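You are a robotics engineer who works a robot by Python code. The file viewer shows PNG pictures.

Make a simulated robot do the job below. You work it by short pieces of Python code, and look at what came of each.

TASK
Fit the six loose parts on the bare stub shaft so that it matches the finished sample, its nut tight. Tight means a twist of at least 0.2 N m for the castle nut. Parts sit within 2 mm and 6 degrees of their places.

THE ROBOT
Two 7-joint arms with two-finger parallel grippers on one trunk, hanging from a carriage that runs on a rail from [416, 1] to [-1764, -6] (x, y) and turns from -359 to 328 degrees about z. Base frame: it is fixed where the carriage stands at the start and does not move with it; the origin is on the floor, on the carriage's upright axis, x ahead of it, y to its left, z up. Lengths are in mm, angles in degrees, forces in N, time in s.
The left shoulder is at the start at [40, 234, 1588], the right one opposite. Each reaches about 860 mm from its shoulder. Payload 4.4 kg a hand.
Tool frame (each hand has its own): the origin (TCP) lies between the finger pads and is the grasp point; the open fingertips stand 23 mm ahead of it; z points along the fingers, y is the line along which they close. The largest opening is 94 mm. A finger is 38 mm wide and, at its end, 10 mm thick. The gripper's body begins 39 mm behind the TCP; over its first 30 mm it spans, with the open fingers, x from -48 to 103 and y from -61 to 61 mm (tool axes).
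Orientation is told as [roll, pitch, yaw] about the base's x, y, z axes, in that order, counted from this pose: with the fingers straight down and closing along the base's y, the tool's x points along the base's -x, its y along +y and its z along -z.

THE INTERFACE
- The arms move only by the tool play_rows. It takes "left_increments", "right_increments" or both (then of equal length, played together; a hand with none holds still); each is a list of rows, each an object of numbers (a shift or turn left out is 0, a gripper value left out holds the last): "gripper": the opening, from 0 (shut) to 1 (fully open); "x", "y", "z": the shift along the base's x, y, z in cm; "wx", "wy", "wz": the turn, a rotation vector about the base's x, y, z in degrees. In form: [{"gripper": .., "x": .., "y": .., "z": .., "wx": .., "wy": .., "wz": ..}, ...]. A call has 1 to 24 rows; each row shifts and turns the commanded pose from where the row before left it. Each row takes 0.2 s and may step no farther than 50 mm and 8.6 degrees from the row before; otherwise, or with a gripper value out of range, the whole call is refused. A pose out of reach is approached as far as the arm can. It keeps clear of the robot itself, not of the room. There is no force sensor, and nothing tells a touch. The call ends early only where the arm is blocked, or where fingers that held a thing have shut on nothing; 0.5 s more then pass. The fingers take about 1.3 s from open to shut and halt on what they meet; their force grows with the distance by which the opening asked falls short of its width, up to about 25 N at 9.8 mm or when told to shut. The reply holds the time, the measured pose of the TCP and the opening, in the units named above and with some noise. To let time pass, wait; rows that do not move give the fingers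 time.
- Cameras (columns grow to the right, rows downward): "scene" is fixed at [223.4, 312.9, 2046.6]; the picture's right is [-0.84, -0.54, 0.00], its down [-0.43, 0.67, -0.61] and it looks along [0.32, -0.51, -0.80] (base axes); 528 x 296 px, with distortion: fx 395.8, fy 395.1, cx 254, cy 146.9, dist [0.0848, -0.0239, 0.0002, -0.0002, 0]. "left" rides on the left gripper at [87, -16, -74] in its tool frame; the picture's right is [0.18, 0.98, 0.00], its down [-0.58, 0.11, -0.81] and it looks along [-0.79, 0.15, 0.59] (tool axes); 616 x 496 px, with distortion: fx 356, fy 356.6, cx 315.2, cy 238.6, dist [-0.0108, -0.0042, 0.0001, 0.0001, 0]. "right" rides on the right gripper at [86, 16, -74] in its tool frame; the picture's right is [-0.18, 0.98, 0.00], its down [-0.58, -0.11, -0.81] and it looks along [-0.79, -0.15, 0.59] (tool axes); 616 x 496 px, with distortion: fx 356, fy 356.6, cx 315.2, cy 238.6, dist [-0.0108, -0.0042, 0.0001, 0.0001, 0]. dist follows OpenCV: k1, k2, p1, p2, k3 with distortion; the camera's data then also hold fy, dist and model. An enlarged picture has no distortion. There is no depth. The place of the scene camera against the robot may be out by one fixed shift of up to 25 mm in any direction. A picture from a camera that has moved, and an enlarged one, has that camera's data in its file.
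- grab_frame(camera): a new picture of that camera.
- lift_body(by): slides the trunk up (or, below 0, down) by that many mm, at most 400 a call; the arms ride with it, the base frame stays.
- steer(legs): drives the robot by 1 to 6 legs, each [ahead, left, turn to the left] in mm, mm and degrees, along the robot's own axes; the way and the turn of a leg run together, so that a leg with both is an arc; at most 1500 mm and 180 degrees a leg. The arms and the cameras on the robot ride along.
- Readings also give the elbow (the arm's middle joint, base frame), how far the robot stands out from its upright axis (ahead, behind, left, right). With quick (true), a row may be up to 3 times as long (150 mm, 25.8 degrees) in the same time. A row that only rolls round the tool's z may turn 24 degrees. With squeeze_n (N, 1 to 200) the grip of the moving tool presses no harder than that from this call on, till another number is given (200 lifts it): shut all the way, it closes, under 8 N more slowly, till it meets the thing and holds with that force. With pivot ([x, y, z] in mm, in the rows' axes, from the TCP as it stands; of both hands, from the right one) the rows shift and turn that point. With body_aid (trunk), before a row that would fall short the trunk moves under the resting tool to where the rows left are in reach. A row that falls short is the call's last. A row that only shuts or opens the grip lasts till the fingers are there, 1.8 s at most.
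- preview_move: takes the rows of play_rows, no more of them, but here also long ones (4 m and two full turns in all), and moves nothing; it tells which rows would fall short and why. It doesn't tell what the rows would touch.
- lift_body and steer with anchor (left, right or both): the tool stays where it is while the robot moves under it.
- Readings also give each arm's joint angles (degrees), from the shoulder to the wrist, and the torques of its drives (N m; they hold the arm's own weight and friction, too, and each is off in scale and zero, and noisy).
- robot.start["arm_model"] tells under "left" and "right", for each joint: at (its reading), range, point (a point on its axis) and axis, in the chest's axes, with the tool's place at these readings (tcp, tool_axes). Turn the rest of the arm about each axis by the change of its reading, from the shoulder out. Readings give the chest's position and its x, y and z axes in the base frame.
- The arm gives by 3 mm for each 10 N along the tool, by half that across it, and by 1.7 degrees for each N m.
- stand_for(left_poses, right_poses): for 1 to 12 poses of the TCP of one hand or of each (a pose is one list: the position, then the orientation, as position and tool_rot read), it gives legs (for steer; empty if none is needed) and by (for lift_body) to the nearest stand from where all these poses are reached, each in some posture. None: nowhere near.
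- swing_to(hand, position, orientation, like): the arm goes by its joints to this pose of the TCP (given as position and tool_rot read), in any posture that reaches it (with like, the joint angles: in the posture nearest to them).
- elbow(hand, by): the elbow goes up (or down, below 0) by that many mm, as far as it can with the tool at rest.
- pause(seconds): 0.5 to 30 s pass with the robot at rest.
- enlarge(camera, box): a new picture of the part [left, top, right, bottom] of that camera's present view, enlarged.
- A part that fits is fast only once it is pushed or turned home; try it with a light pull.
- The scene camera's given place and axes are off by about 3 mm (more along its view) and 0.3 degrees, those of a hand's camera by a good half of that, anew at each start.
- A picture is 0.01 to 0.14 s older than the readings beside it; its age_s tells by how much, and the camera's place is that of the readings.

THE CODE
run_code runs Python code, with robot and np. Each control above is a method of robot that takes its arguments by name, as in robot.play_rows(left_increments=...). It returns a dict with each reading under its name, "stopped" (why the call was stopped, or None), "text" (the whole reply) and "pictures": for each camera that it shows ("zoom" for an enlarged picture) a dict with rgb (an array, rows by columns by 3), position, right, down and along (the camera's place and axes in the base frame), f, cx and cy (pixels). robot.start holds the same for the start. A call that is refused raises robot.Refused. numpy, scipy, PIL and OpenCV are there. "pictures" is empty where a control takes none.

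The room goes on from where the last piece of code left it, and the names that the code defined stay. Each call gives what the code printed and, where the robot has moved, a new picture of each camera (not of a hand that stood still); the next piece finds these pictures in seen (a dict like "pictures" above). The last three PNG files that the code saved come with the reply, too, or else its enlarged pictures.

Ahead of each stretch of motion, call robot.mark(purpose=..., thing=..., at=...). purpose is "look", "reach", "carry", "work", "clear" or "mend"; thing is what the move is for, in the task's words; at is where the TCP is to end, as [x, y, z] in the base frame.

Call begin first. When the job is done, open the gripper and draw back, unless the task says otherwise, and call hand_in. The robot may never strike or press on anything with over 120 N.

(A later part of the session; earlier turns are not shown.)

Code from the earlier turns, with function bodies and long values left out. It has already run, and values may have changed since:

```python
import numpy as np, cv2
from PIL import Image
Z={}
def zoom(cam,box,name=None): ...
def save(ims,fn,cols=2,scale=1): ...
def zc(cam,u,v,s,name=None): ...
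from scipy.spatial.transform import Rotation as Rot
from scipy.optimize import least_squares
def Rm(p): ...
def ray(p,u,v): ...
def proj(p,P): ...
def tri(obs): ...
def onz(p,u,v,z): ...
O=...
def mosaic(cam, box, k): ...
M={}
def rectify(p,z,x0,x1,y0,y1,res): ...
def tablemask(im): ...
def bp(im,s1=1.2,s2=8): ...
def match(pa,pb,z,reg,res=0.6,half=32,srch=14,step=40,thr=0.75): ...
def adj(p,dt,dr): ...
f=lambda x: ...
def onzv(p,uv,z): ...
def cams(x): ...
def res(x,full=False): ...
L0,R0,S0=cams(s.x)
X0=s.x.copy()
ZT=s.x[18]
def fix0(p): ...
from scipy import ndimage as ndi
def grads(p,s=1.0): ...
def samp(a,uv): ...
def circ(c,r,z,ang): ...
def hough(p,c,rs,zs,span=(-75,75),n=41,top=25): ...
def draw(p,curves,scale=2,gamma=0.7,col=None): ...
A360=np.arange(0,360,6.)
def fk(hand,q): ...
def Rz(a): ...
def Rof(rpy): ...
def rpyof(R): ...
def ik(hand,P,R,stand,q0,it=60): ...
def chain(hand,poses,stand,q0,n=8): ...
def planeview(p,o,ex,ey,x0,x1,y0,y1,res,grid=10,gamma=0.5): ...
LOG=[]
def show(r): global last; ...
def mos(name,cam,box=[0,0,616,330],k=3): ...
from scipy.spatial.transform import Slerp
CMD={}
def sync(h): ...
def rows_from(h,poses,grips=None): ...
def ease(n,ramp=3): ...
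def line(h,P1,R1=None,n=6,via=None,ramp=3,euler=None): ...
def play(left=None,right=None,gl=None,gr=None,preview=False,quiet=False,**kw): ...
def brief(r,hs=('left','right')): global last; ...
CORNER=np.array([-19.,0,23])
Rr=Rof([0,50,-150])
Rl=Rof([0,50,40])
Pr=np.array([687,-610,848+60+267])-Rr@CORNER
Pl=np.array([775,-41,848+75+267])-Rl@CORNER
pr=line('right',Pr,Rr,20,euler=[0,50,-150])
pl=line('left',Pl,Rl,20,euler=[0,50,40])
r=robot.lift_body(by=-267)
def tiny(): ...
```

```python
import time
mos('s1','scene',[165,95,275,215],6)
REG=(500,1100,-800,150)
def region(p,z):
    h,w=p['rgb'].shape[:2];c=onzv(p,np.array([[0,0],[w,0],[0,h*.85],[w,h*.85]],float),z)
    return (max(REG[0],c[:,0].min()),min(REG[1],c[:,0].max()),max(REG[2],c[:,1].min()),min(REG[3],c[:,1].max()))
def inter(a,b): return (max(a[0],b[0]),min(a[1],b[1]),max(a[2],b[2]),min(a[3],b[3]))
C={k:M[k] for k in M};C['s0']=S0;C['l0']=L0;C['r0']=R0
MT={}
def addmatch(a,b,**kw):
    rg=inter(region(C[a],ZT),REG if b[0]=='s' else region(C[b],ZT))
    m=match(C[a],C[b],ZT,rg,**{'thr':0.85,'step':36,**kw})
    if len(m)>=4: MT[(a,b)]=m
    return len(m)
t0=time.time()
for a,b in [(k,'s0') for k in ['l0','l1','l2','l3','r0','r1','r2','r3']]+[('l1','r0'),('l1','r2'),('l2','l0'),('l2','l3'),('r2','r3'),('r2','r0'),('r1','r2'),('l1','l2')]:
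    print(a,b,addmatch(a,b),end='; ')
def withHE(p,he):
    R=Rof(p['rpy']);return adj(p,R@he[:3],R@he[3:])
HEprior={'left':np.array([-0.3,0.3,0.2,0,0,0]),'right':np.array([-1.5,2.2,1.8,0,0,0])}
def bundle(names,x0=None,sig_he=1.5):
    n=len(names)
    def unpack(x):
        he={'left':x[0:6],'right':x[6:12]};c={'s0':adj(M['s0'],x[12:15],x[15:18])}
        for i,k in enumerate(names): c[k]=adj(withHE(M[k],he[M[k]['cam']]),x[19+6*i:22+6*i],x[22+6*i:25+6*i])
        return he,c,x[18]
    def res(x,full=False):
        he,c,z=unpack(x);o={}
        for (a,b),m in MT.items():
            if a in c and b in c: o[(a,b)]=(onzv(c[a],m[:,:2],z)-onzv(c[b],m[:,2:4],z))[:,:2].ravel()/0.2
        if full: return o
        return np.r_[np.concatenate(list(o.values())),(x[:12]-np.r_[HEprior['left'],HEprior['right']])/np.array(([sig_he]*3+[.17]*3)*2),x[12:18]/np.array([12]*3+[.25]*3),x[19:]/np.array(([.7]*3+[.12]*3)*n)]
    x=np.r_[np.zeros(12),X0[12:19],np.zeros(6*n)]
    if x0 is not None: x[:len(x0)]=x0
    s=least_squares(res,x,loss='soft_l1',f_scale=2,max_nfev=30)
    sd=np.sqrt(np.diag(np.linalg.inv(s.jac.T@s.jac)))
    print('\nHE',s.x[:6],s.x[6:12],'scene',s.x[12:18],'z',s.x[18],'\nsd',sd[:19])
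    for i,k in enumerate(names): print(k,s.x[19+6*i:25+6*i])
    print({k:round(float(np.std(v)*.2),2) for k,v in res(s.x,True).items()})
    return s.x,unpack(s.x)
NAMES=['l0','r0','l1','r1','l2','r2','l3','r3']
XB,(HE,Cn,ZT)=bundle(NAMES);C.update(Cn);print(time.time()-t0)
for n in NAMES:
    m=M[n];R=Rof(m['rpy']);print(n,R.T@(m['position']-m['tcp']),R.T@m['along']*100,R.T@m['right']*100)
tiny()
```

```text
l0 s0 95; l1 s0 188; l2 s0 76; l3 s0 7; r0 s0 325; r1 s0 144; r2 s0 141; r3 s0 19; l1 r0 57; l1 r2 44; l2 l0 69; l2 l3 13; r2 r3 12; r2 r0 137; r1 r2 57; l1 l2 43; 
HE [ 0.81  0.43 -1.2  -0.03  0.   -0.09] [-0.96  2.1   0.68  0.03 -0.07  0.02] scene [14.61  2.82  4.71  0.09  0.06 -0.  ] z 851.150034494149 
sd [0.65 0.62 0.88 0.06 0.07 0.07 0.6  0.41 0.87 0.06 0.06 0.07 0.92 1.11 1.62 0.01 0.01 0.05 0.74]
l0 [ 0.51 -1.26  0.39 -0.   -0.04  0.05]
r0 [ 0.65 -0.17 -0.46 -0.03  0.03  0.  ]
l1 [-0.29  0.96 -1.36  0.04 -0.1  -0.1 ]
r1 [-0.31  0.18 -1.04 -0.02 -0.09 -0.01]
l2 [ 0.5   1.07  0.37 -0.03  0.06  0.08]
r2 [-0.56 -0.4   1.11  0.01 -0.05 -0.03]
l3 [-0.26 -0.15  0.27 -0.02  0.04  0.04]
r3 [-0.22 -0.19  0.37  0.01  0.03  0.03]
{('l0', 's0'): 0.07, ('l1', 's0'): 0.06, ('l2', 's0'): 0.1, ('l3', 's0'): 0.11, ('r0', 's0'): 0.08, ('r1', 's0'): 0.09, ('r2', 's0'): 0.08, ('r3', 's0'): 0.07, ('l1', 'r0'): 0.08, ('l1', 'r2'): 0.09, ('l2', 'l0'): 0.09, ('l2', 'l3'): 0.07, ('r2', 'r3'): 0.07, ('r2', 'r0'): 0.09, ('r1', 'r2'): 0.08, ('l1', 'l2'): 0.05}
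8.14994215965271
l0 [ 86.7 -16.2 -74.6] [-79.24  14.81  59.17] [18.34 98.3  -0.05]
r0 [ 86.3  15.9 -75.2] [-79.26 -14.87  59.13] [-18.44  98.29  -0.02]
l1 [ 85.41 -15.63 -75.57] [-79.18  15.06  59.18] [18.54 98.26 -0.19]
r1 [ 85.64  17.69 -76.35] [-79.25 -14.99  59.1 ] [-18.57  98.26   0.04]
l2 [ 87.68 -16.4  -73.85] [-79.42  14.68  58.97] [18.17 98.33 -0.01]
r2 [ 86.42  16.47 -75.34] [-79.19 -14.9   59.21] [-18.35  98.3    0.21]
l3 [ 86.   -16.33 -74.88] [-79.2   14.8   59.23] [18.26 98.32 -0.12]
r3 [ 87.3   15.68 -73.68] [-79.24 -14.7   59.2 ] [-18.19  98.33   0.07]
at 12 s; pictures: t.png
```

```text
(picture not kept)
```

```python
# nominal mount, averaged over the views
NOM={}
for h in('left','right'):
    ms=[M[n] for n in NAMES if M[n]['cam']==h];sg=-1 if h=='left' else 1
    NOM[h]={k:np.mean([Rof(m['rpy']).T@m[k] for m in ms],0) for k in('right','down','along')};NOM[h]['position']=np.array([86.5,16.2*sg,-74.4])
    print(h,{k:v*(100 if k!='position' else 1) for k,v in NOM[h].items()})
def toolcam(m,he):
    q=dict(m);q.update(NOM[m['cam']]);return adj(q,he[:3],he[3:])
ex,ey,ez=np.eye(3)
ims=[]
for n in('l3','r3'):
    m=M[n];q=toolcam(m,HEprior[m['cam']])
    for sgn in(-1,1): ims.append(planeview(q,np.array([0,sgn*(37.5+.6),0]),ex,ez,-30,30,-15,30,0.08,5,0.7))
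save(ims,'a.png')
def edgepts(p,P,w,pol=0,chan=None,s=1.0):
    # strongest edge along the normals of the projected curve P, within w px
    uv=proj(p,P);t=np.gradient(uv,axis=0);t/=np.linalg.norm(t,axis=1,keepdims=True);nr=np.c_[t[:,1],-t[:,0]]
    if 'sq' not in p: p['sq']=cv2.GaussianBlur(p['rgb'].astype(np.float32),(0,0),s)
    d=np.arange(-w,w+.01,.25);pr=samp(p['sq'],uv[:,None]+d[None,:,None]*nr[:,None])
    g=np.linalg.norm(np.gradient(pr,axis=1),axis=2)*4;g=ndi.gaussian_filter1d(g,2,axis=1);k=g.argmax(1)
    ok=(k>0)&(k<len(d)-1)&(g.max(1)>3)
    return (uv+d[k][:,None]*nr)[ok]
def fitcirc(p,c,r,z,ang=np.arange(0,360,3.),ws=(8,4,2.5),fixr=False):
    x=np.r_[c[:2],r]
    for w in ws:
        Q=onzv(p,edgepts(p,circ(x,x[2],z,ang),w),z)[:,:2]
        s=least_squares(lambda x:np.r_[np.linalg.norm(Q-x[:2],axis=1)-x[2],np.full(200,x[2]-r)*fixr],x,loss='cauchy',f_scale=0.12);x=s.x
    return x,np.median(abs(s.fun[:len(Q)])),len(Q)
def crop(p,P,s):
    u,v=proj(p,P)[0];q={k:w for k,w in p.items() if k!='sq'};u0,v0=max(0,int(u-s)),max(0,int(v-s))
    q['rgb']=p['rgb'][v0:v0+2*s,u0:u0+2*s].copy();q['cx']=p['cx']-u0;q['cy']=p['cy']-v0;return q
save([planeview(C['r3'],np.array([0,0,ZT+10]),ex,ey,650,725,-647,-572,.1,5,.8),planeview(C['l3'],np.array([0,0,ZT+13]),ex,ey,737,812,-78,-3,.1,5,.8)],'b.png')
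```

```text
left {'right': array([18.33, 98.3 , -0.09]), 'down': array([-58.15,  10.77, -80.64]), 'along': array([-79.26,  14.84,  59.14]), 'position': array([ 86.5, -16.2, -74.4])}
right {'right': array([-18.39,  98.3 ,   0.07]), 'down': array([-58.17, -10.82, -80.62]), 'along': array([-79.23, -14.86,  59.16]), 'position': array([ 86.5,  16.2, -74.4])}
at 12 s; pictures: a.png, b.png
```

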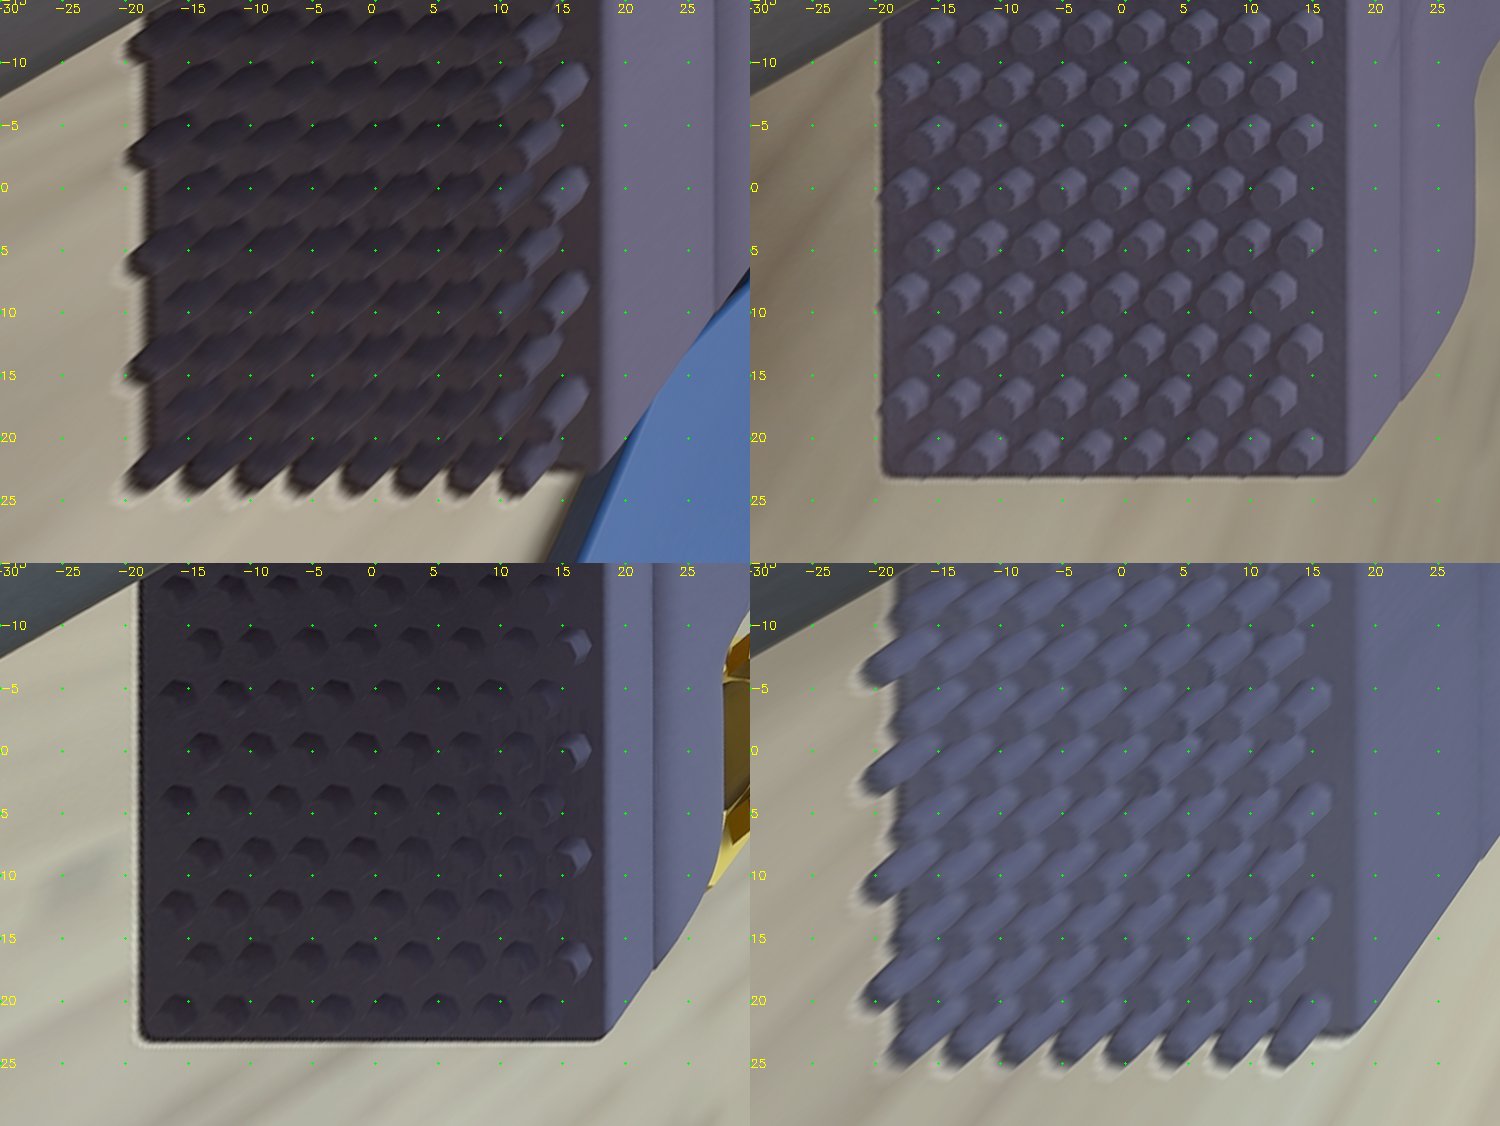

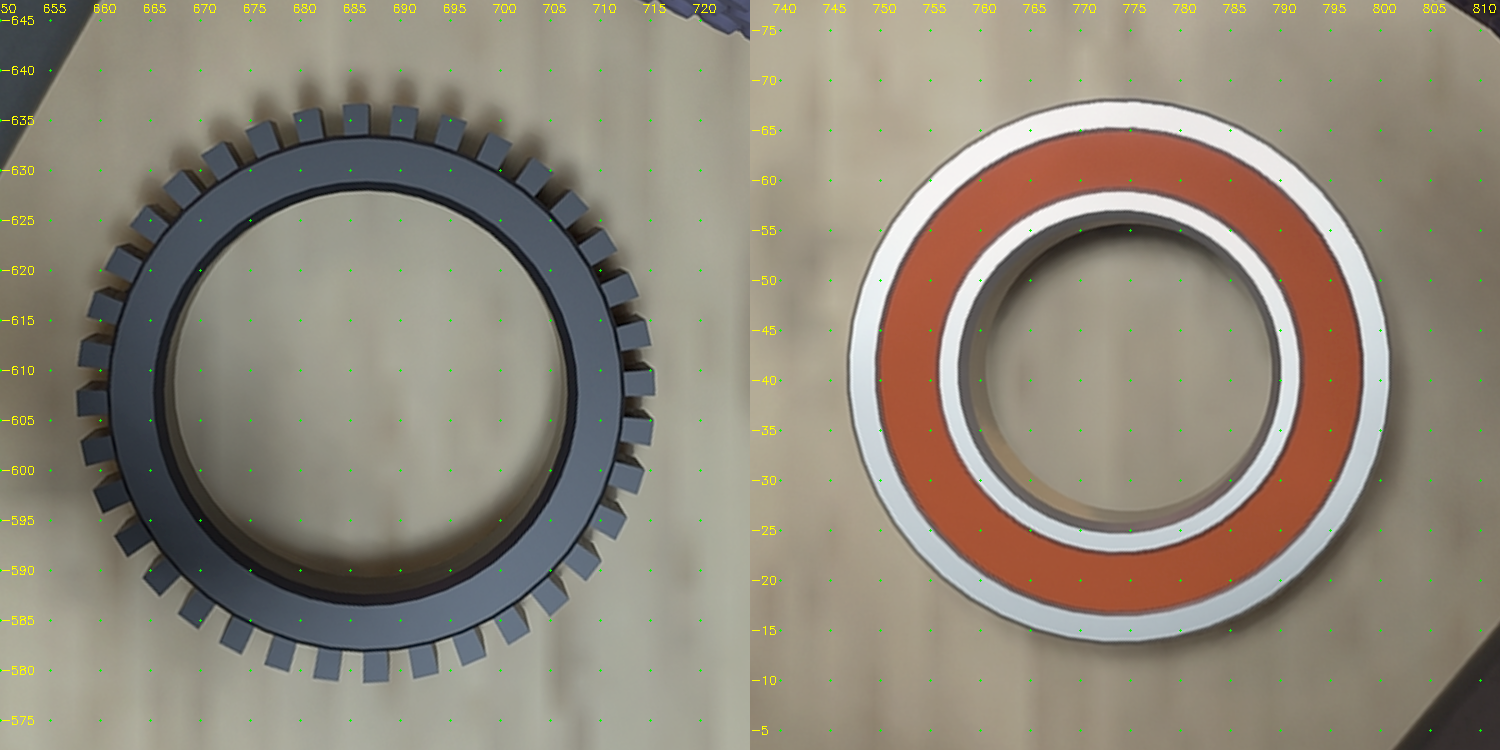

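```python
HEprior={'left':np.array([0.3,0.45,-0.1,0,0,0]),'right':np.array([-1.25,2.15,1.6,0,0,0])}
XB,(HE,Cn,ZT)=bundle(NAMES,XB,0.4);C.update(Cn)
def like(p,n):   # give an enlargement the corrected pose of view n
    q={k:v for k,v in p.items() if k!='sq'}
    for k in('position','right','down','along'): q[k]=C[n][k]
    return q
C['s1']=like(M['s1'],'s0')
def fit3(views,c,r,z,ws=(6,4,2.5,2),angs=None):
    x=np.r_[c[:2],r,z]
    for w in ws:
        E=[edgepts(p,circ(x,x[2],x[3],np.arange(0,360,3.) if angs is None else angs(p,x)),w) for p in views]
        s=least_squares(lambda x:np.concatenate([np.linalg.norm(onzv(p,e,x[3])[:,:2]-x[:2],axis=1)-x[2] for p,e in zip(views,E)]),x,loss='cauchy',f_scale=0.15);x=s.x
    return x,round(x[3]-ZT,2),np.median(abs(s.fun))
g={k:tri([(like(p,'s0' if p['position'][2]>2000 else 'l0' if p['position'][1]>-200 else 'r0'),u,v) for p,u,v in o])[0] for k,o in O.items()};print(g)
print('ring',fit3([C['r3'],C['r0'],C['l1'],C['s0']],g['ring'],20.4,g['ring'][2]))
print('bear',fit3([C['l3'],C['l0'],C['l2'],C['s0']],[773.9,-41],24.2,ZT+13))
print('spacer',fit3([C['r0'],C['s0']],g['spacer'],13.3,g['spacer'][2]))
print('hub',fit3([C['l0'],C['l2'],C['s0']],g['hub'],17.2,g['hub'][2]))
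print('washer',fit3([C['l1'],C['s0'],C['s1']],onz(C['s0'],379,650,ZT+3),17,ZT+3))
print('shaft top',fit3([C['l1'],C['l0'],C['s0'],C['r2']],g['shaft'],6.3,g['shaft'][2],ws=(3,2.5,2)))
sm=tri([(C['s0'],495,232),(like(Z['l1_sample'],'l1'),371/1.3,581/1.3)]);print(sm)
print('sample top',fit3([C['l1'],C['s0']],sm[0],6.3,sm[0][2],ws=(3,2.5,2)))
print(hough(like(Z['l1_sample'],'l1'),sm[0],np.arange(12,33,.2),np.arange(900,1000,.2),top=22)[1])
print(hough(like(Z['r_sample'],'r0'),sm[0],np.arange(12,33,.2),np.arange(900,1000,.2),top=22)[1])
```

```text
HE [ 0.42  0.37 -0.32 -0.02 -0.   -0.1 ] [-1.3   2.13  1.5   0.04 -0.07  0.01] scene [14.83  2.25  3.35  0.09  0.06  0.01] z 850.5500903656766 
sd [0.33 0.34 0.36 0.06 0.06 0.07 0.31 0.29 0.35 0.06 0.06 0.07 0.74 0.83 0.92 0.01 0.01 0.05 0.51]
l0 [ 0.36 -1.5   0.41  0.   -0.04  0.05]
r0 [ 0.73 -0.27 -0.55 -0.03  0.03  0.01]
l1 [-0.46  1.05 -1.34  0.05 -0.1  -0.1 ]
r1 [-0.21  0.28 -1.13 -0.02 -0.09 -0.01]
l2 [ 0.74  1.17  0.34 -0.03  0.06  0.08]
r2 [-0.73 -0.44  1.01  0.01 -0.05 -0.02]
l3 [-0.06 -0.09  0.41 -0.01  0.03  0.04]
r3 [-0.36 -0.23  0.44  0.02  0.03  0.03]
{('l0', 's0'): 0.07, ('l1', 's0'): 0.06, ('l2', 's0'): 0.1, ('l3', 's0'): 0.11, ('r0', 's0'): 0.08, ('r1', 's0'): 0.09, ('r2', 's0'): 0.08, ('r3', 's0'): 0.07, ('l1', 'r0'): 0.08, ('l1', 'r2'): 0.09, ('l2', 'l0'): 0.09, ('l2', 'l3'): 0.07, ('r2', 'r3'): 0.07, ('r2', 'r0'): 0.09, ('r1', 'r2'): 0.08, ('l1', 'l2'): 0.06}
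{'hub': array([ 631.43, -114.86,  872.55]), 'bear': array([772.94, -41.  , 863.11]), 'spacer': array([ 576.06, -386.78,  866.04]), 'ring': array([ 686.34, -607.39,  859.85]), 'nut': array([ 664.97, -508.47,  868.01]), 'shaft': array([ 674.99, -297.16,  997.58]), 'boltL': array([ 637.95, -240.03,  865.7 ]), 'boltR': array([ 638.56, -355.64,  865.91])}
ring (array([ 686.73, -607.55,   20.24,  859.54]), np.float64(8.99), np.float64(0.002060734043741519))
bear (array([773.87, -41.19,  24.43, 863.56]), np.float64(13.01), np.float64(0.02008288392466895))
spacer (array([ 576.19, -387.18,   13.24,  866.5 ]), np.float64(15.95), np.float64(0.0047505327982442225))
hub (array([ 632.22, -115.02,   17.09,  871.59]), np.float64(21.04), np.float64(0.1283014384380614))
washer (array([ 832.39, -215.63,   16.81,  854.07]), np.float64(3.52), np.float64(0.17288537425634232))
shaft top (array([ 675.84, -297.78,    6.58,  997.2 ]), np.float64(146.65), np.float64(0.09420088175586194))
(array([ 883.65, -424.73,  999.41]), array([0.15, 0.15]))
sample top (array([ 885.91, -426.61,    6.66,  997.56]), np.float64(147.01), np.float64(0.015045109730456474))
[(912.2, 12.0, 0.81), (913.8, 13.6, 0.8), (914.2, 27.0, 0.78), (926.2, 12.0, 0.9), (928.0, 27.4, 3.39), (930.0, 16.0, 0.92), (933.2, 19.2, 0.9), (933.4, 12.0, 1.23), (935.8, 22.0, 0.95), (939.8, 18.6, 2.18), (940.0, 24.0, 1.75), (940.8, 27.2, 1.25), (944.2, 28.0, 0.93), (947.2, 24.6, 0.8), (957.2, 28.4, 1.36), (964.8, 29.0, 1.04), (965.2, 17.2, 1.05), (977.8, 16.8, 1.19), (979.6, 12.0, 0.91), (979.6, 16.8, 1.2), (982.4, 20.2, 0.79), (982.6, 13.4, 0.82)]
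[(911.2, 23.4, 0.78), (912.8, 25.4, 0.81), (915.4, 12.0, 1.2), (924.2, 24.0, 1.76), (929.0, 12.0, 1.4), (929.0, 31.0, 1.98), (934.0, 12.0, 1.32), (936.6, 15.6, 1.26), (939.4, 26.2, 1.31), (940.0, 21.2, 1.11), (942.0, 22.4, 1.11), (945.0, 26.4, 0.86), (954.2, 14.6, 0.9), (957.8, 31.4, 0.68), (962.0, 13.8, 0.69), (969.0, 24.6, 0.69), (974.2, 12.2, 0.89), (978.6, 12.0, 0.93), (979.6, 19.4, 0.78), (979.8, 12.0, 1.09), (982.0, 15.4, 0.91), (999.2, 12.0, 0.73)]
at 12 s; pictures: none, as the robot has not moved
```

```python
def toolpose(p):
    h=p['cam'];q=toolcam(p,HE[h]);R=Rm(p).T@Rm(q);return p['position']-R@q['position'],R
OFF={}
def setoff(n):
    h=C[n]['cam'];P,R=toolpose(C[n]);OFF[h]=[CMD[h][0]-P,CMD[h][1]@R.T]
    print(n,'true tcp',P,rpyof(R),'cmd-true',OFF[h][0],np.degrees(Rot.from_matrix(OFF[h][1]).as_rotvec()));return P,R
def localize(n,refs=('s0',),res=0.5,guess=None,verbose=True):
    h=M[n]['cam'];base=withHE(M[n],HE[h]);C[n]=base if guess is None else guess
    for it in range(2):
        ms=[]
        for b in refs:
            rg=inter(region(C[n],ZT),REG if b[0]=='s' else region(C[b],ZT))
            if rg[1]-rg[0]<50 or rg[3]-rg[2]<50: continue
            m=match(C[n],C[b],ZT,rg,res=res,half=24,srch=12 if it==0 else 4,step=24,thr=0.88)
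            if len(m): ms.append((b,m))
        f=lambda x:np.r_[np.concatenate([(onzv(adj(base,x[:3],x[3:]),m[:,:2],ZT)-onzv(C[b],m[:,2:4],ZT))[:,:2].ravel()/0.2 for b,m in ms]),x/np.array([.8]*3+[.12]*3)]
        s=least_squares(f,np.zeros(6),loss='soft_l1');C[n]=adj(base,s.x[:3],s.x[3:])
    if verbose: print(n,'loc',s.x,[(b,len(m)) for b,m in ms],'med %.2f'%(np.median(abs(s.fun))*.2),'sd',np.sqrt(np.diag(np.linalg.inv(s.jac.T@s.jac))))
    return setoff(n)
def go(h,P,R=None,n=6,via=None,grip=None,euler=None,ramp=3,**kw):
    # to a true pose, by the last known offset between command and truth
    o,Ro=OFF[h];ps=line(h,np.array(P)+o,None if R is None else Ro@R,n,[np.array(v)+o for v in via] if via else None,ramp,euler)
    if euler is not None: ps[-1]=(ps[-1][0],Ro@R)
    return play(**{h:ps,'g'+h[0]:grip},**kw)
setoff('l3');P,R=setoff('r3')
RING=np.array([686.73,-607.55]);fw=Rr[:,2]*[1,1,0];fw/=np.linalg.norm(fw)
T=np.r_[RING,ZT+1.2]+0.5*fw-Rr@CORNER;print(T)
robot.mark(purpose='reach',thing='toothed ring',at=T.tolist())
go('right',T,Rr,6,grip={0:0.73})
mos('r4','right');P,R=localize('r4',('s0','r2','r3'));print('corner',P+R@CORNER,'over bench',(P+R@CORNER)[2]-ZT)
tiny()
```

```text
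l3 true tcp [780.53 -37.69 954.13] [ 0.08 49.9  40.2 ] cmd-true [-1.38  0.17 -1.8 ] [-0.11  0.05 -0.14]
r3 true tcp [ 683.15 -613.16  939.66] [  -0.1    49.9  -150.23] cmd-true [-0.83  0.46 -2.32] [-0.01 -0.12  0.15]
[ 682.48 -610.    881.09]
t 13.3 right [681.7, -610.5, 880.1] [-0.3, 50.0, -150.4] open 68.9 | meas-cmd [ 0.05 -0.96  1.34] [ 0.18  0.21 -0.32] 
   q [35.3, 26.0, -13.1, 46.5, 79.2, -66.9, 98.1] tq [20.81, 7.43, 4.34, 7.7, 0.66, 0.09, -0.05] elbow [327.8, -469.4, 1060.4] chest z 1320.7
r4 loc [ 0.53  0.6   0.72  0.04 -0.08  0.03] [('s0', 10), ('r2', 8), ('r3', 6)] med 0.07 sd [0.35 0.26 0.3  0.11 0.11 0.06]
r4 true tcp [ 681.58 -609.64  880.97] [  -0.22   49.97 -150.3 ] cmd-true [ 0.08  0.1  -2.2 ] [-0.12 -0.21  0.28]
corner [ 686.21 -606.9   851.63] over bench 1.0768960161359473
at 13 s; pictures: scene, right, t.png
```

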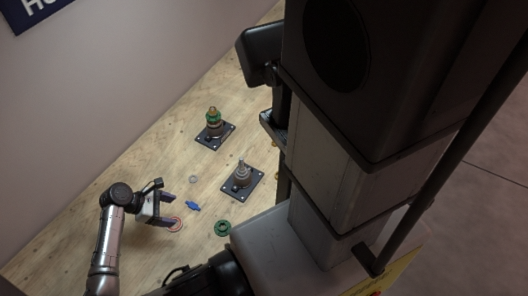

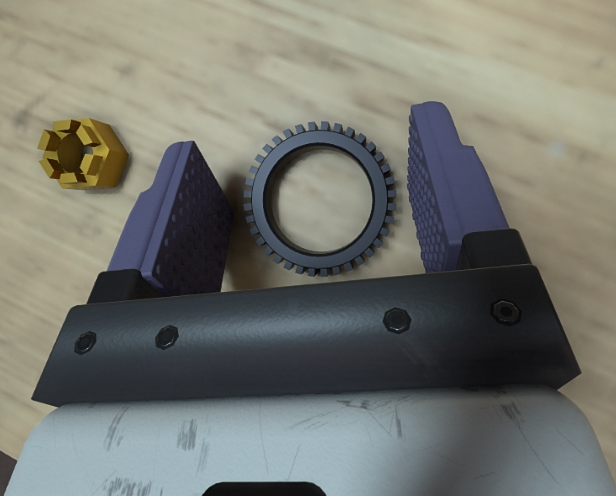

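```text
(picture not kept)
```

```python
def grip(h,g,extra=0,**kw):
    return play(**{h:[tuple(CMD[h])]*(1+extra),'g'+h[0]:{0:g}},**kw)
grip('right',0)
mos('r5','right');P,R=localize('r5',('s0','r2','r3','r4'))
for n in('r4','r5'):
    print(n,fitcirc(C[n],RING,21.2,ZT+9,ws=(4,3,2)),fitcirc(C[n],RING,25.9,ZT+9,ws=(4,3,2)))
save([planeview(C[n],np.r_[RING,ZT+9],ex,ey,-38,38,-38,38,.1,5,.8) for n in('r4','r5')],'b.png')
```

```text
t 14.5 right [681.9, -610.8, 879.9] [-0.3, 50.0, -150.4] open 57.0 | meas-cmd [ 0.25 -1.26  1.14] [ 0.18  0.21 -0.32] 
   q [35.3, 26.0, -13.1, 46.3, 79.2, -66.9, 98.0] tq [21.29, 7.41, 3.97, 7.01, 0.87, -0.02, -0.07] elbow [331.2, -468.4, 1061.3] chest z 1320.7
r5 loc [ 1.43  0.6   0.53  0.02  0.28 -0.11] [('s0', 11), ('r2', 8), ('r3', 5), ('r4', 30)] med 0.13 sd [0.23 0.2  0.08 0.06 0.08 0.03]
r5 true tcp [ 682.1  -609.91  880.62] [  -0.43   49.63 -150.61] cmd-true [-0.45  0.37 -1.86] [-0.07 -0.58  0.43]
r4 (array([ 686.67, -607.48,   21.39]), np.float64(0.0009100761975879834), 120) (array([ 686.67, -607.49,   25.66]), np.float64(0.010254482919096475), 114)
r5 (array([ 686.48, -606.95,   21.4 ]), np.float64(0.002813451307035919), 120) (array([ 686.69, -607.06,   25.86]), np.float64(0.044582373442583645), 79)
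at 15 s; pictures: scene, right, b.png
```

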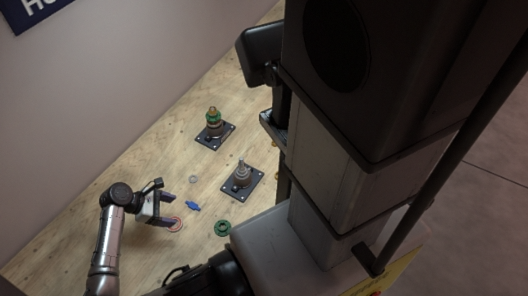

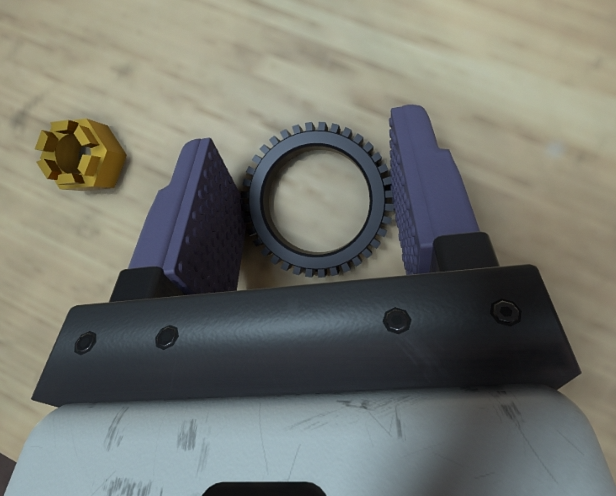

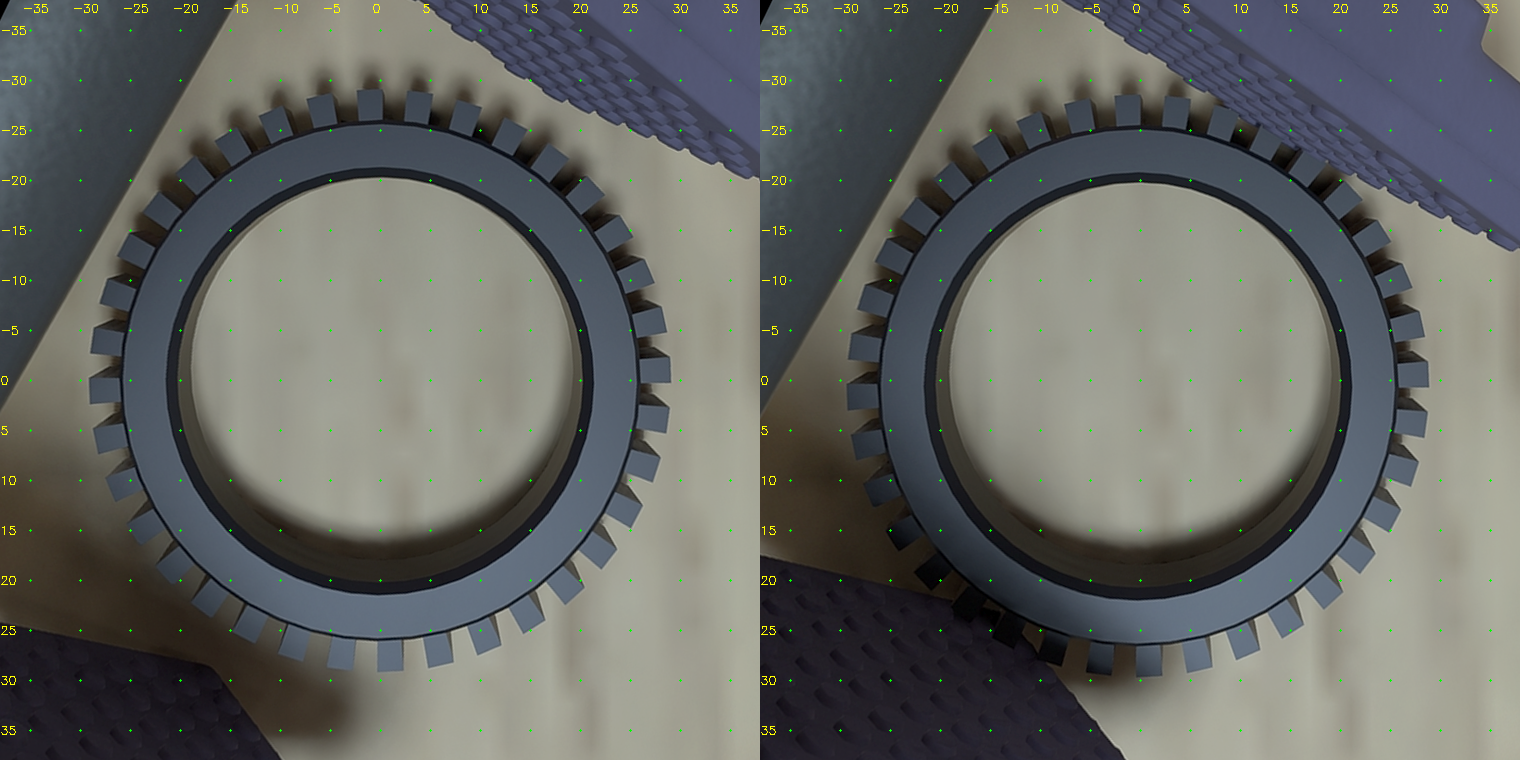

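```python
def near(p,c,lo=-80,hi=80,st=3.):
    return np.degrees(np.arctan2(p['position'][1]-c[1],p['position'][0]-c[0]))+np.arange(lo,hi,st)
print('top',fit3([C['l1'],like(Z['l_shaft'],'l0'),C['s1'],C['r2']],[675.84,-297.78],6.58,997.3,ws=(4,2.5,2)))
for n in('l1','s1','s0','l0','r2'): print(n,fitcirc(C[n],[675.84,-297.78],6.6,ZT+147,ws=(3,2,2)))
print('bell',fit3([like(Z['l_shaft'],'l0'),C['s1'],C['r2']],[675.84,-297.78],27,914.3,angs=lambda p,x:near(p,x,-85,85)))
SH=np.array([675.9,-297.85]);ZS=ZT+147
P,R=toolpose(C['r5']);c=fitcirc(C['r5'],RING,21.2,ZT+9,ws=(4,3,2))[0]
ringT=R.T@(np.r_[c[:2],ZT]-P);print('ring bottom centre in tool',ringT)
setoff('r4')
Rr2=Rof([0,50,-110]);T=np.r_[SH,ZS+12]-Rr2@ringT
robot.mark(purpose='carry',thing='toothed ring',at=(T-[0,0,95]).tolist())
go('right',T,Rr2,16,via=[[682,-610,1020],[678,-470,1055]])
mos('r6','right');P,R=localize('r6',('s0','r2','l1'))
zc('scene',241,165,24,'s2');save([Z['s2']],'a.png',1,2)
```

```text
top (array([ 675.83, -297.76,    6.56,  997.19]), np.float64(146.64), np.float64(0.09257220408922429))
l1 (array([ 675.75, -297.71,    6.58]), np.float64(0.0007448809108394627), 120)
s1 (array([ 675.66, -297.54,    6.49]), np.float64(0.003181642087657366), 109)
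s0 (array([ 675.78, -297.63,    6.6 ]), np.float64(0.11544867838230699), 110)
l0 (array([ 675.49, -297.33,    6.56]), np.float64(0.018029719860976012), 106)
r2 (array([ 675.55, -298.17,    6.57]), np.float64(0.0013935366169017804), 114)
bell (array([ 675.8 , -297.73,   26.97,  912.38]), np.float64(61.83), np.float64(0.06504810450235254))
ring bottom centre in tool [-19.5   -0.25  23.49]
r4 true tcp [ 681.58 -609.64  880.97] [  -0.22   49.97 -150.3 ] cmd-true [ 0.08  0.1  -2.2 ] [-0.12 -0.21  0.28]
STOPPED stopped in row 15 (right hand): the held thing left the tool; the commanded pose is now the measured one 
 t: 17.9
left_position: [780.9, -37.8, 951.6]
left_tool_rot: [0.1, 50.0, 40.2]
left_opening: 75.0
left_joint angles: [25.6, 36.4, -32.7, 91.2, 92.9, -89.5, 97.3]
left_joint torques: [12.77, 8.67, 9.69, 4.38, 0.87, 0.01, -0.07]
left_elbow: [668.6, 299.1, 1053.5]
right_position: [675.0, -342.8, 1040.4]
right_tool_rot: [-0.2, 49.8, -113.3]
right_opening: 0.0
right_joint angles: [30.6, 24.6, -26.2, 97.8, 80.7, -88.3, 123.7]
right_joint torques: [18.55, 3.11, 6.07, 6.44, 0.74, 0.34, -0.12]
right_elbow: [319.7, -443.6, 1037.7]
right joints allow a turn about the tool's z of: [60.0, -290.0]
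trunk travel left (down, up): [-458.0, 312.0]
robot x, y, heading: [288.3, 2.9, -28.3]
stands out: [574.0, 94.0, 526.0, 457.0]
chest position: [286.1, -0.2, 1320.1]
chest axes: [[0.8806, -0.4738, 0.0001], [0.4738, 0.8806, -0.0003], [0.0, 0.0003, 1.0]]
stopped in row 15 (right hand): the held thing left the tool; the commanded pose is now the measured one
t 17.9 right [675.0, -342.8, 1040.4] [-0.2, 49.8, -113.3] open 0.0 | meas-cmd [  0.65 -39.83   3.01] [-0.02  0.4  -3.43] 
   q [30.6, 24.6, -26.2, 97.8, 80.7, -88.3, 123.7] tq [18.55, 3.11, 6.07, 6.44, 0.74, 0.34, -0.12] elbow [319.7, -443.6, 1037.7] chest z 1320.1
r6 loc [-0.25 -0.57 -0.41 -0.07 -0.05  0.04] [('s0', 120), ('r2', 202), ('l1', 117)] med 0.05 sd [0.11 0.13 0.04 0.02 0.02 0.01]
r6 true tcp [ 676.   -342.37 1040.63] [  -0.17   49.88 -113.22] cmd-true [-1.65 39.41 -3.24] [-0.05 -0.36  3.37]
at 18 s; pictures: scene, right, a.png
```

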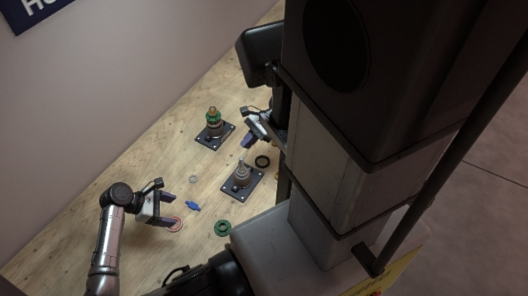

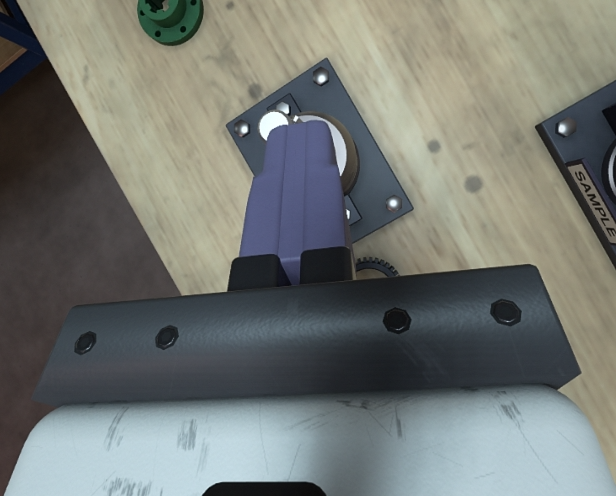

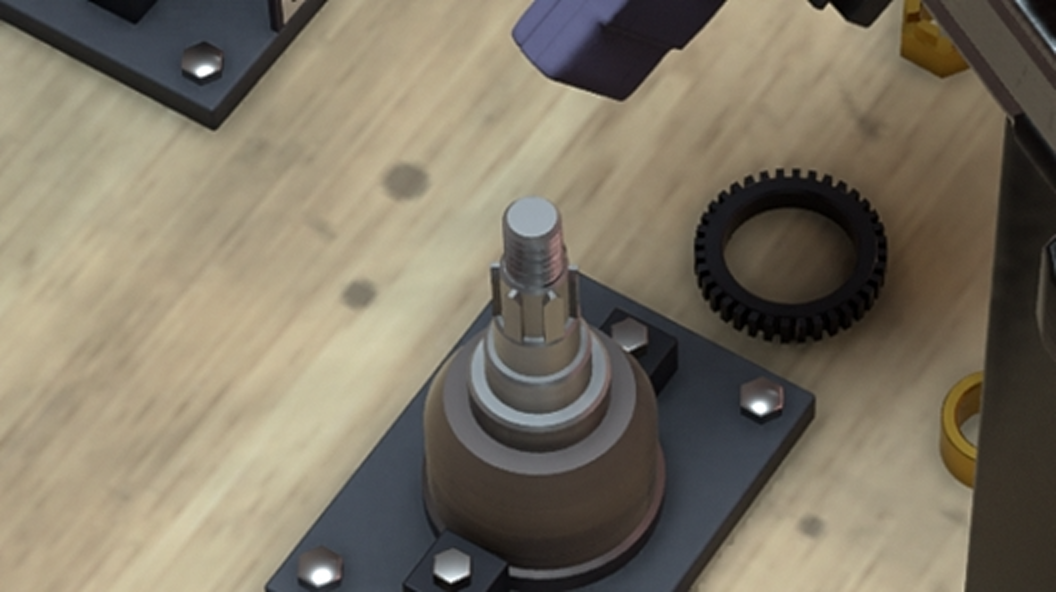

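```python
SH=np.array([675.8,-297.75]);ZS=997.25
sync('right');setoff('r6')
mos('s2','scene',[225,130,295,190],6);C['s2']=like(M['s2'],'s0')
p=like(Z['s2'],'s0');c=onz(p,791/2,251/2,ZT+9);print(c)
c=fitcirc(C['s2'],c,20.25,ZT+9,ang=near(p,c,-80,80),ws=(6,3,2),fixr=True);print(c)
c2=fitcirc(C['s2'],c[0],20.25,ZT+1,ang=near(p,c[0],105,255),ws=(4,3,2),fixr=True);print(c2)
RING=c[0][:2]
cur=[circ(RING,20.25,ZT+8,A360),circ(RING,29,ZT+9,A360),circ([576.19,-387.18],13.24,ZT+16,A360),circ([665,-508.5],14,ZT,A360)]
save([draw(C['s2'],cur,2.2),draw(crop(C['r6'],np.r_[RING,ZT],400),cur,1)],'a.png')
save([planeview(C[n],np.r_[0,0,ZT+9],ex,ey,540,760,-540,-320,.3,20,.8) for n in('s0','s2')],'b.png')
```

```text
r6 true tcp [ 676.   -342.37 1040.63] [  -0.17   49.88 -113.22] cmd-true [-1.   -0.43 -0.23] [-0.07  0.05 -0.06]
[ 660.22 -408.72  859.55]
(array([ 661.28, -409.85,   20.25]), np.float64(0.011741010116409711), 54)
(array([ 661.27, -409.88,   20.25]), np.float64(0.0026130643647750418), 50)
at 18 s; pictures: a.png, b.png
```

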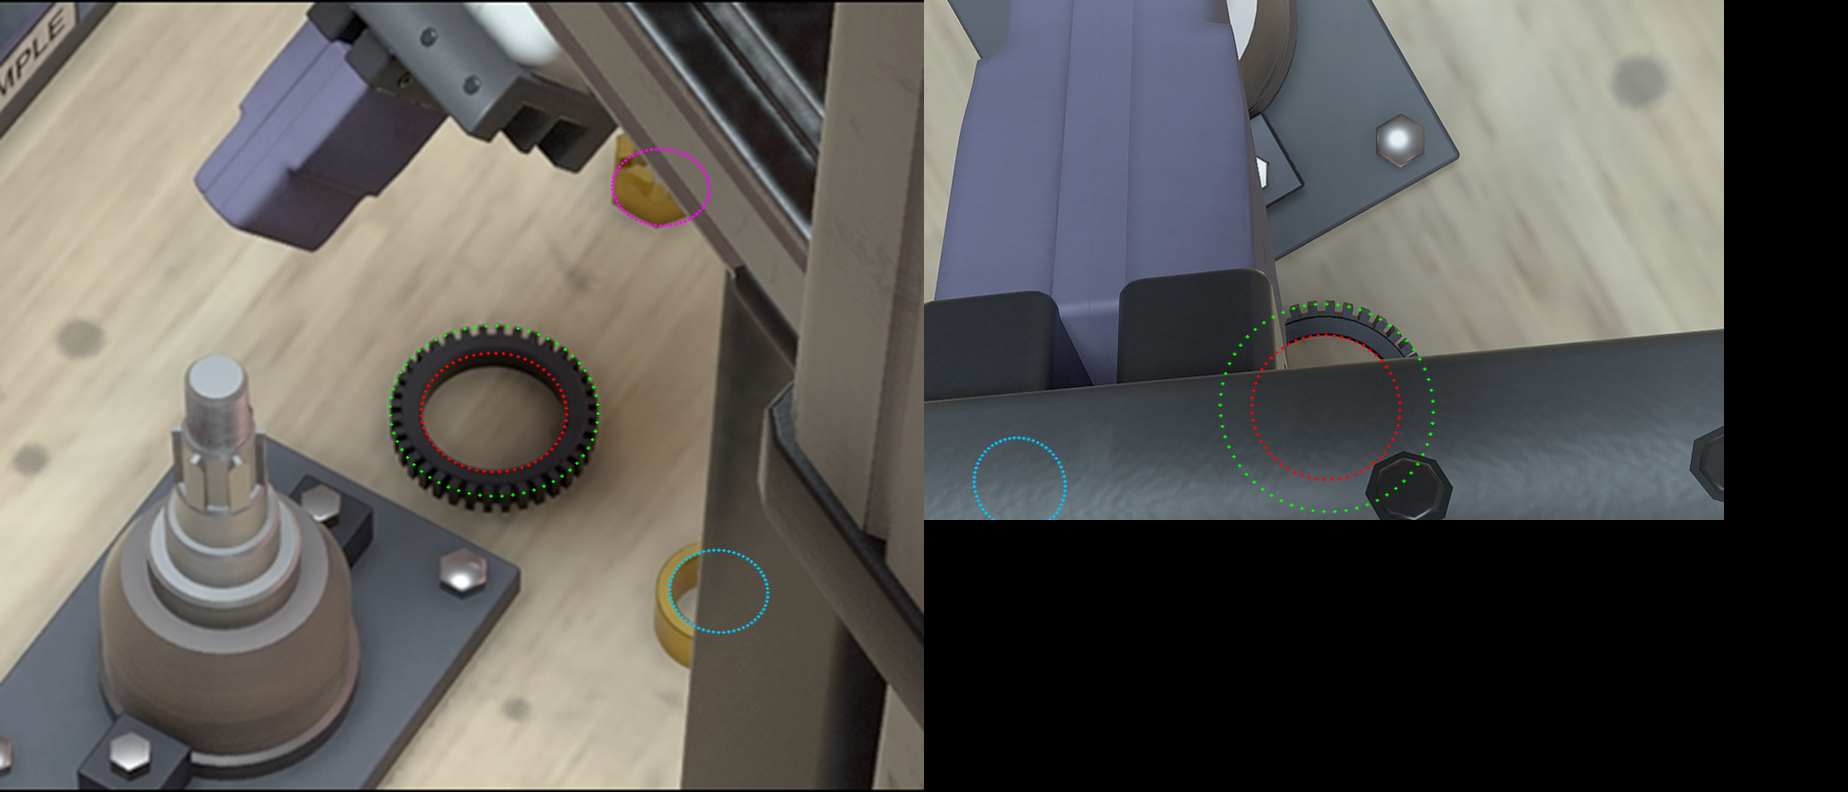

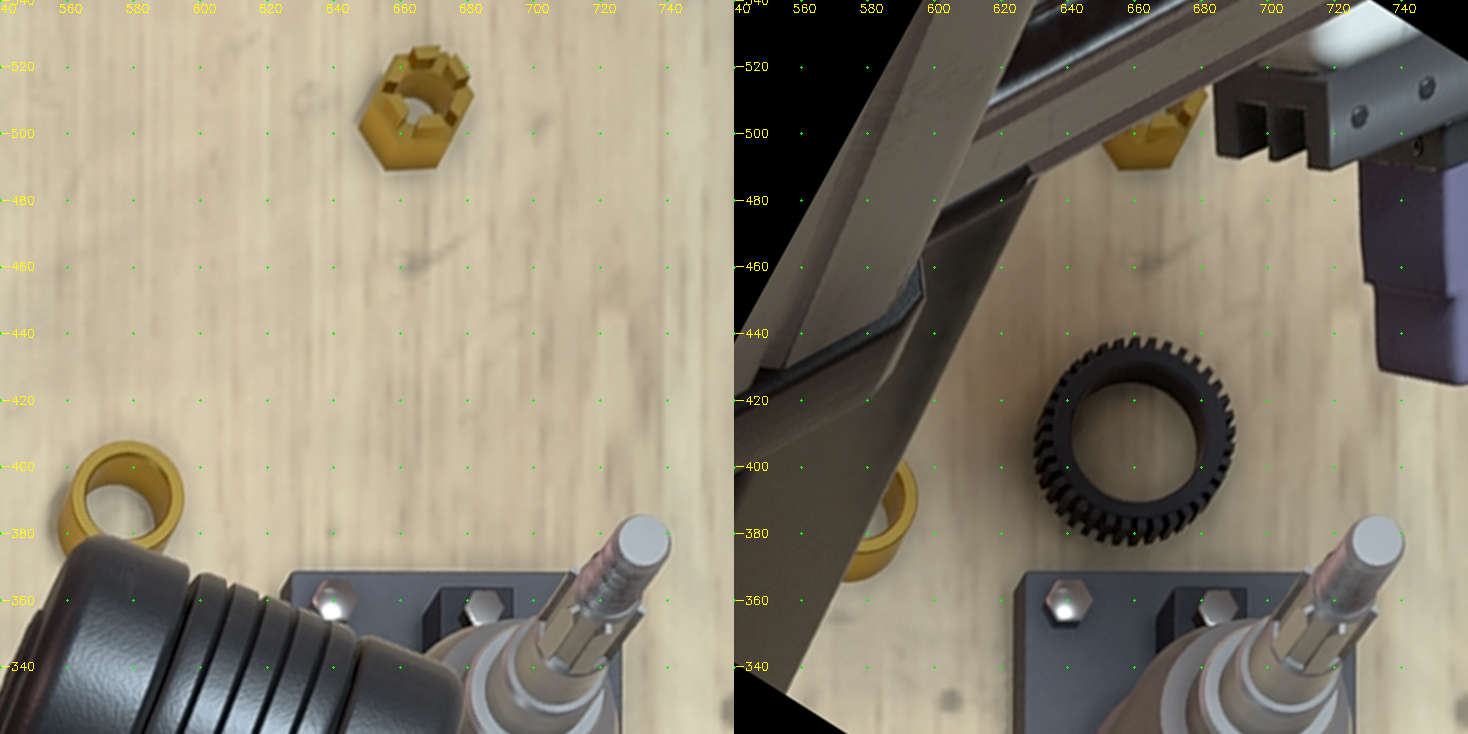

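```python
RING=np.array([660.9,-409.3]);Rv=Rof([0,0,72])
robot.mark(purpose='mend',thing='toothed ring',at=[661,-409,876])
ps=line('right',np.r_[RING,ZT+23+45]+OFF['right'][0],Rv,24,via=[[662,-410,1045],[661,-412,1010]],ramp=2,euler=[0,0,72])
play(right=ps,preview=True)
r=play(right=ps,gr={3:0.73})
mos('r7','right');P,R=localize('r7',('s0','r2','r6'))
print(fitcirc(C['r7'],RING,20.25,ZT+7.9,ang=near(C['r7'],RING,-70,70),ws=(12,4,2),fixr=True),fitcirc(C['r7'],RING,20.25,ZT+1.1,ang=near(C['r7'],RING,110,250),ws=(12,4,2),fixr=True))
save([planeview(C['r7'],np.r_[RING,ZT+9],ex,ey,-38,38,-38,38,.1,5,.6)],'b.png',1)
```

```text
every row is in reach
t 23.2 right [660.9, -409.3, 917.7] [-0.1, 0.1, 72.3] open 68.9 | meas-cmd [ 1.    0.43 -0.62] [-0.13 -0.06  0.3 ] 
   q [64.8, 35.6, -91.9, 89.2, 69.0, -73.5, -43.5] tq [22.37, 2.08, 9.28, 3.01, -0.04, -0.28, -0.04] elbow [375.9, -534.7, 1185.0] chest z 1319.8
r7 loc [-0.71 -1.04  0.11  0.02 -0.    0.09] [('s0', 18), ('r2', 27), ('r6', 16)] med 0.04 sd [0.14 0.1  0.1  0.03 0.02 0.02]
r7 true tcp [ 661.5  -409.48  917.53] [-0.01 -0.01 72.27] cmd-true [-1.6  -0.25  0.79] [-0.01  0.02 -0.27]
(array([ 661.69, -409.43,   20.25]), np.float64(0.030431865233484956), 47) (array([ 661.34, -410.1 ,   20.25]), np.float64(0.004194395255350258), 47)
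at 23 s; pictures: scene, right, b.png
```

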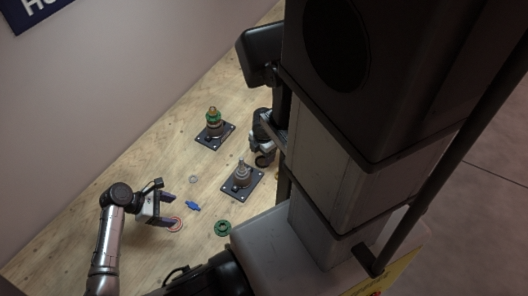

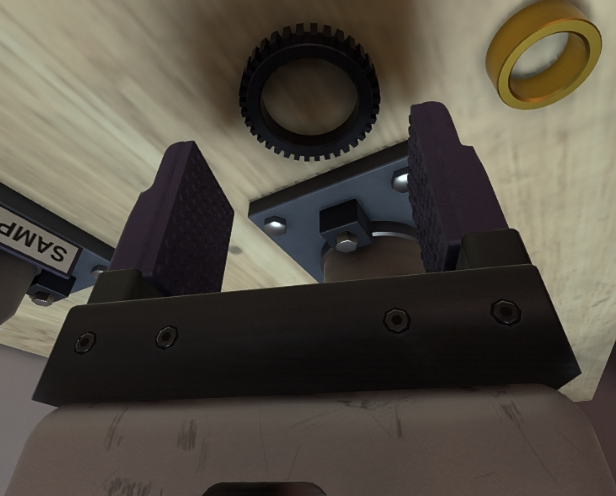

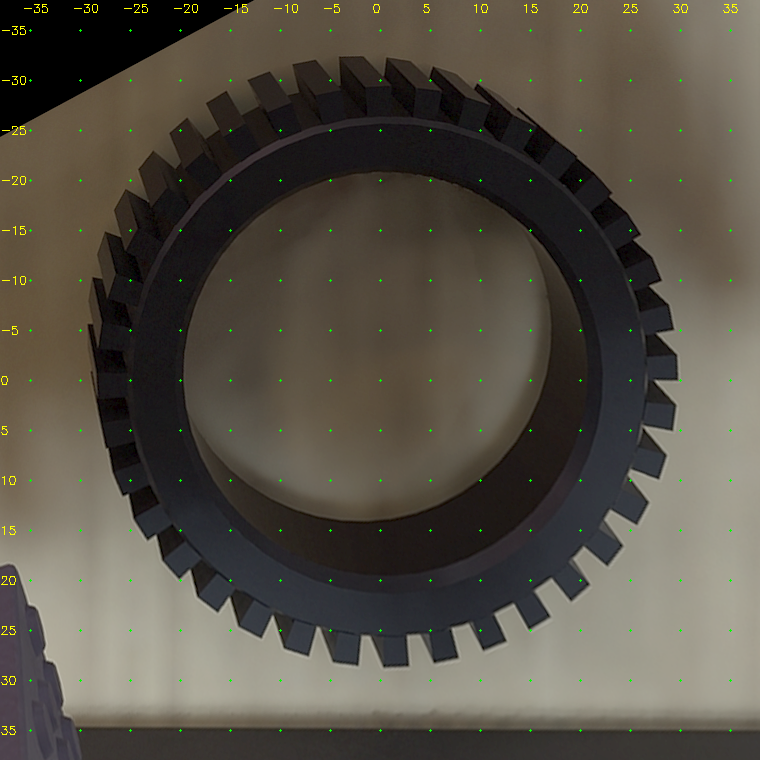

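```python
RING=np.array([661.5,-409.7])
go('right',np.r_[RING,ZT+23+1.5],Rv,5)
mos('r8','right');P,R=localize('r8',('s0','r2','r6'));print('tips over bench',P[2]-23-ZT)
if 0.3<P[2]-23-ZT<2.6:
    grip('right',0)
    mos('r9','right');P,R=localize('r9',('s0','r2','r6'))
    save([planeview(C[n],np.r_[RING,ZT+9],ex,ey,-38,38,-38,38,.1,5,.5) for n in('r8','r9')],'b.png')
```

```text
t 24.5 right [660.7, -409.4, 874.3] [0.0, 0.2, 71.6] open 68.9 | meas-cmd [ 0.8   0.55 -1.54] [-0.18  0.05 -0.13] 
   q [61.2, 33.5, -92.5, 84.1, 66.9, -69.9, -44.6] tq [21.78, 2.84, 8.27, 2.8, 0.05, -0.19, -0.05] elbow [379.0, -518.9, 1161.9] chest z 1319.8
Traceback (most recent call last):
  File "code24", line 4, in <module>
    mos('r8','right');P,R=localize('r8',('s0','r2','r6'));print('tips over bench',P[2]-23-ZT)
                          ~~~~~~~~^^^^^^^^^^^^^^^^^^^^^^^
  File "code19", line 18, in localize
    s=least_squares(f,np.zeros(6),loss='soft_l1');C[n]=adj(base,s.x[:3],s.x[3:])
  File "code19", line 17, in <lambda>
    f=lambda x:np.r_[np.concatenate([(onzv(adj(base,x[:3],x[3:]),m[:,:2],ZT)-onzv(C[b],m[:,2:4],ZT))[:,:2].ravel()/0.2 for b,m in ms]),x/np.array([.8]*3+[.12]*3)]
                     ~~~~~~~~~~~~~~^^^^^^^^^^^^^^^^^^^^^^^^^^^^^^^^^^^^^^^^^^^^^^^^^^^^^^^^^^^^^^^^^^^^^^^^^^^^^^^^^^^^^^^^^^^^^^^^^^^
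ValueError: need at least one array to concatenate
at 24 s; pictures: scene, right, 250_zoom.png, 251_zoom.png, 252_zoom.png
```

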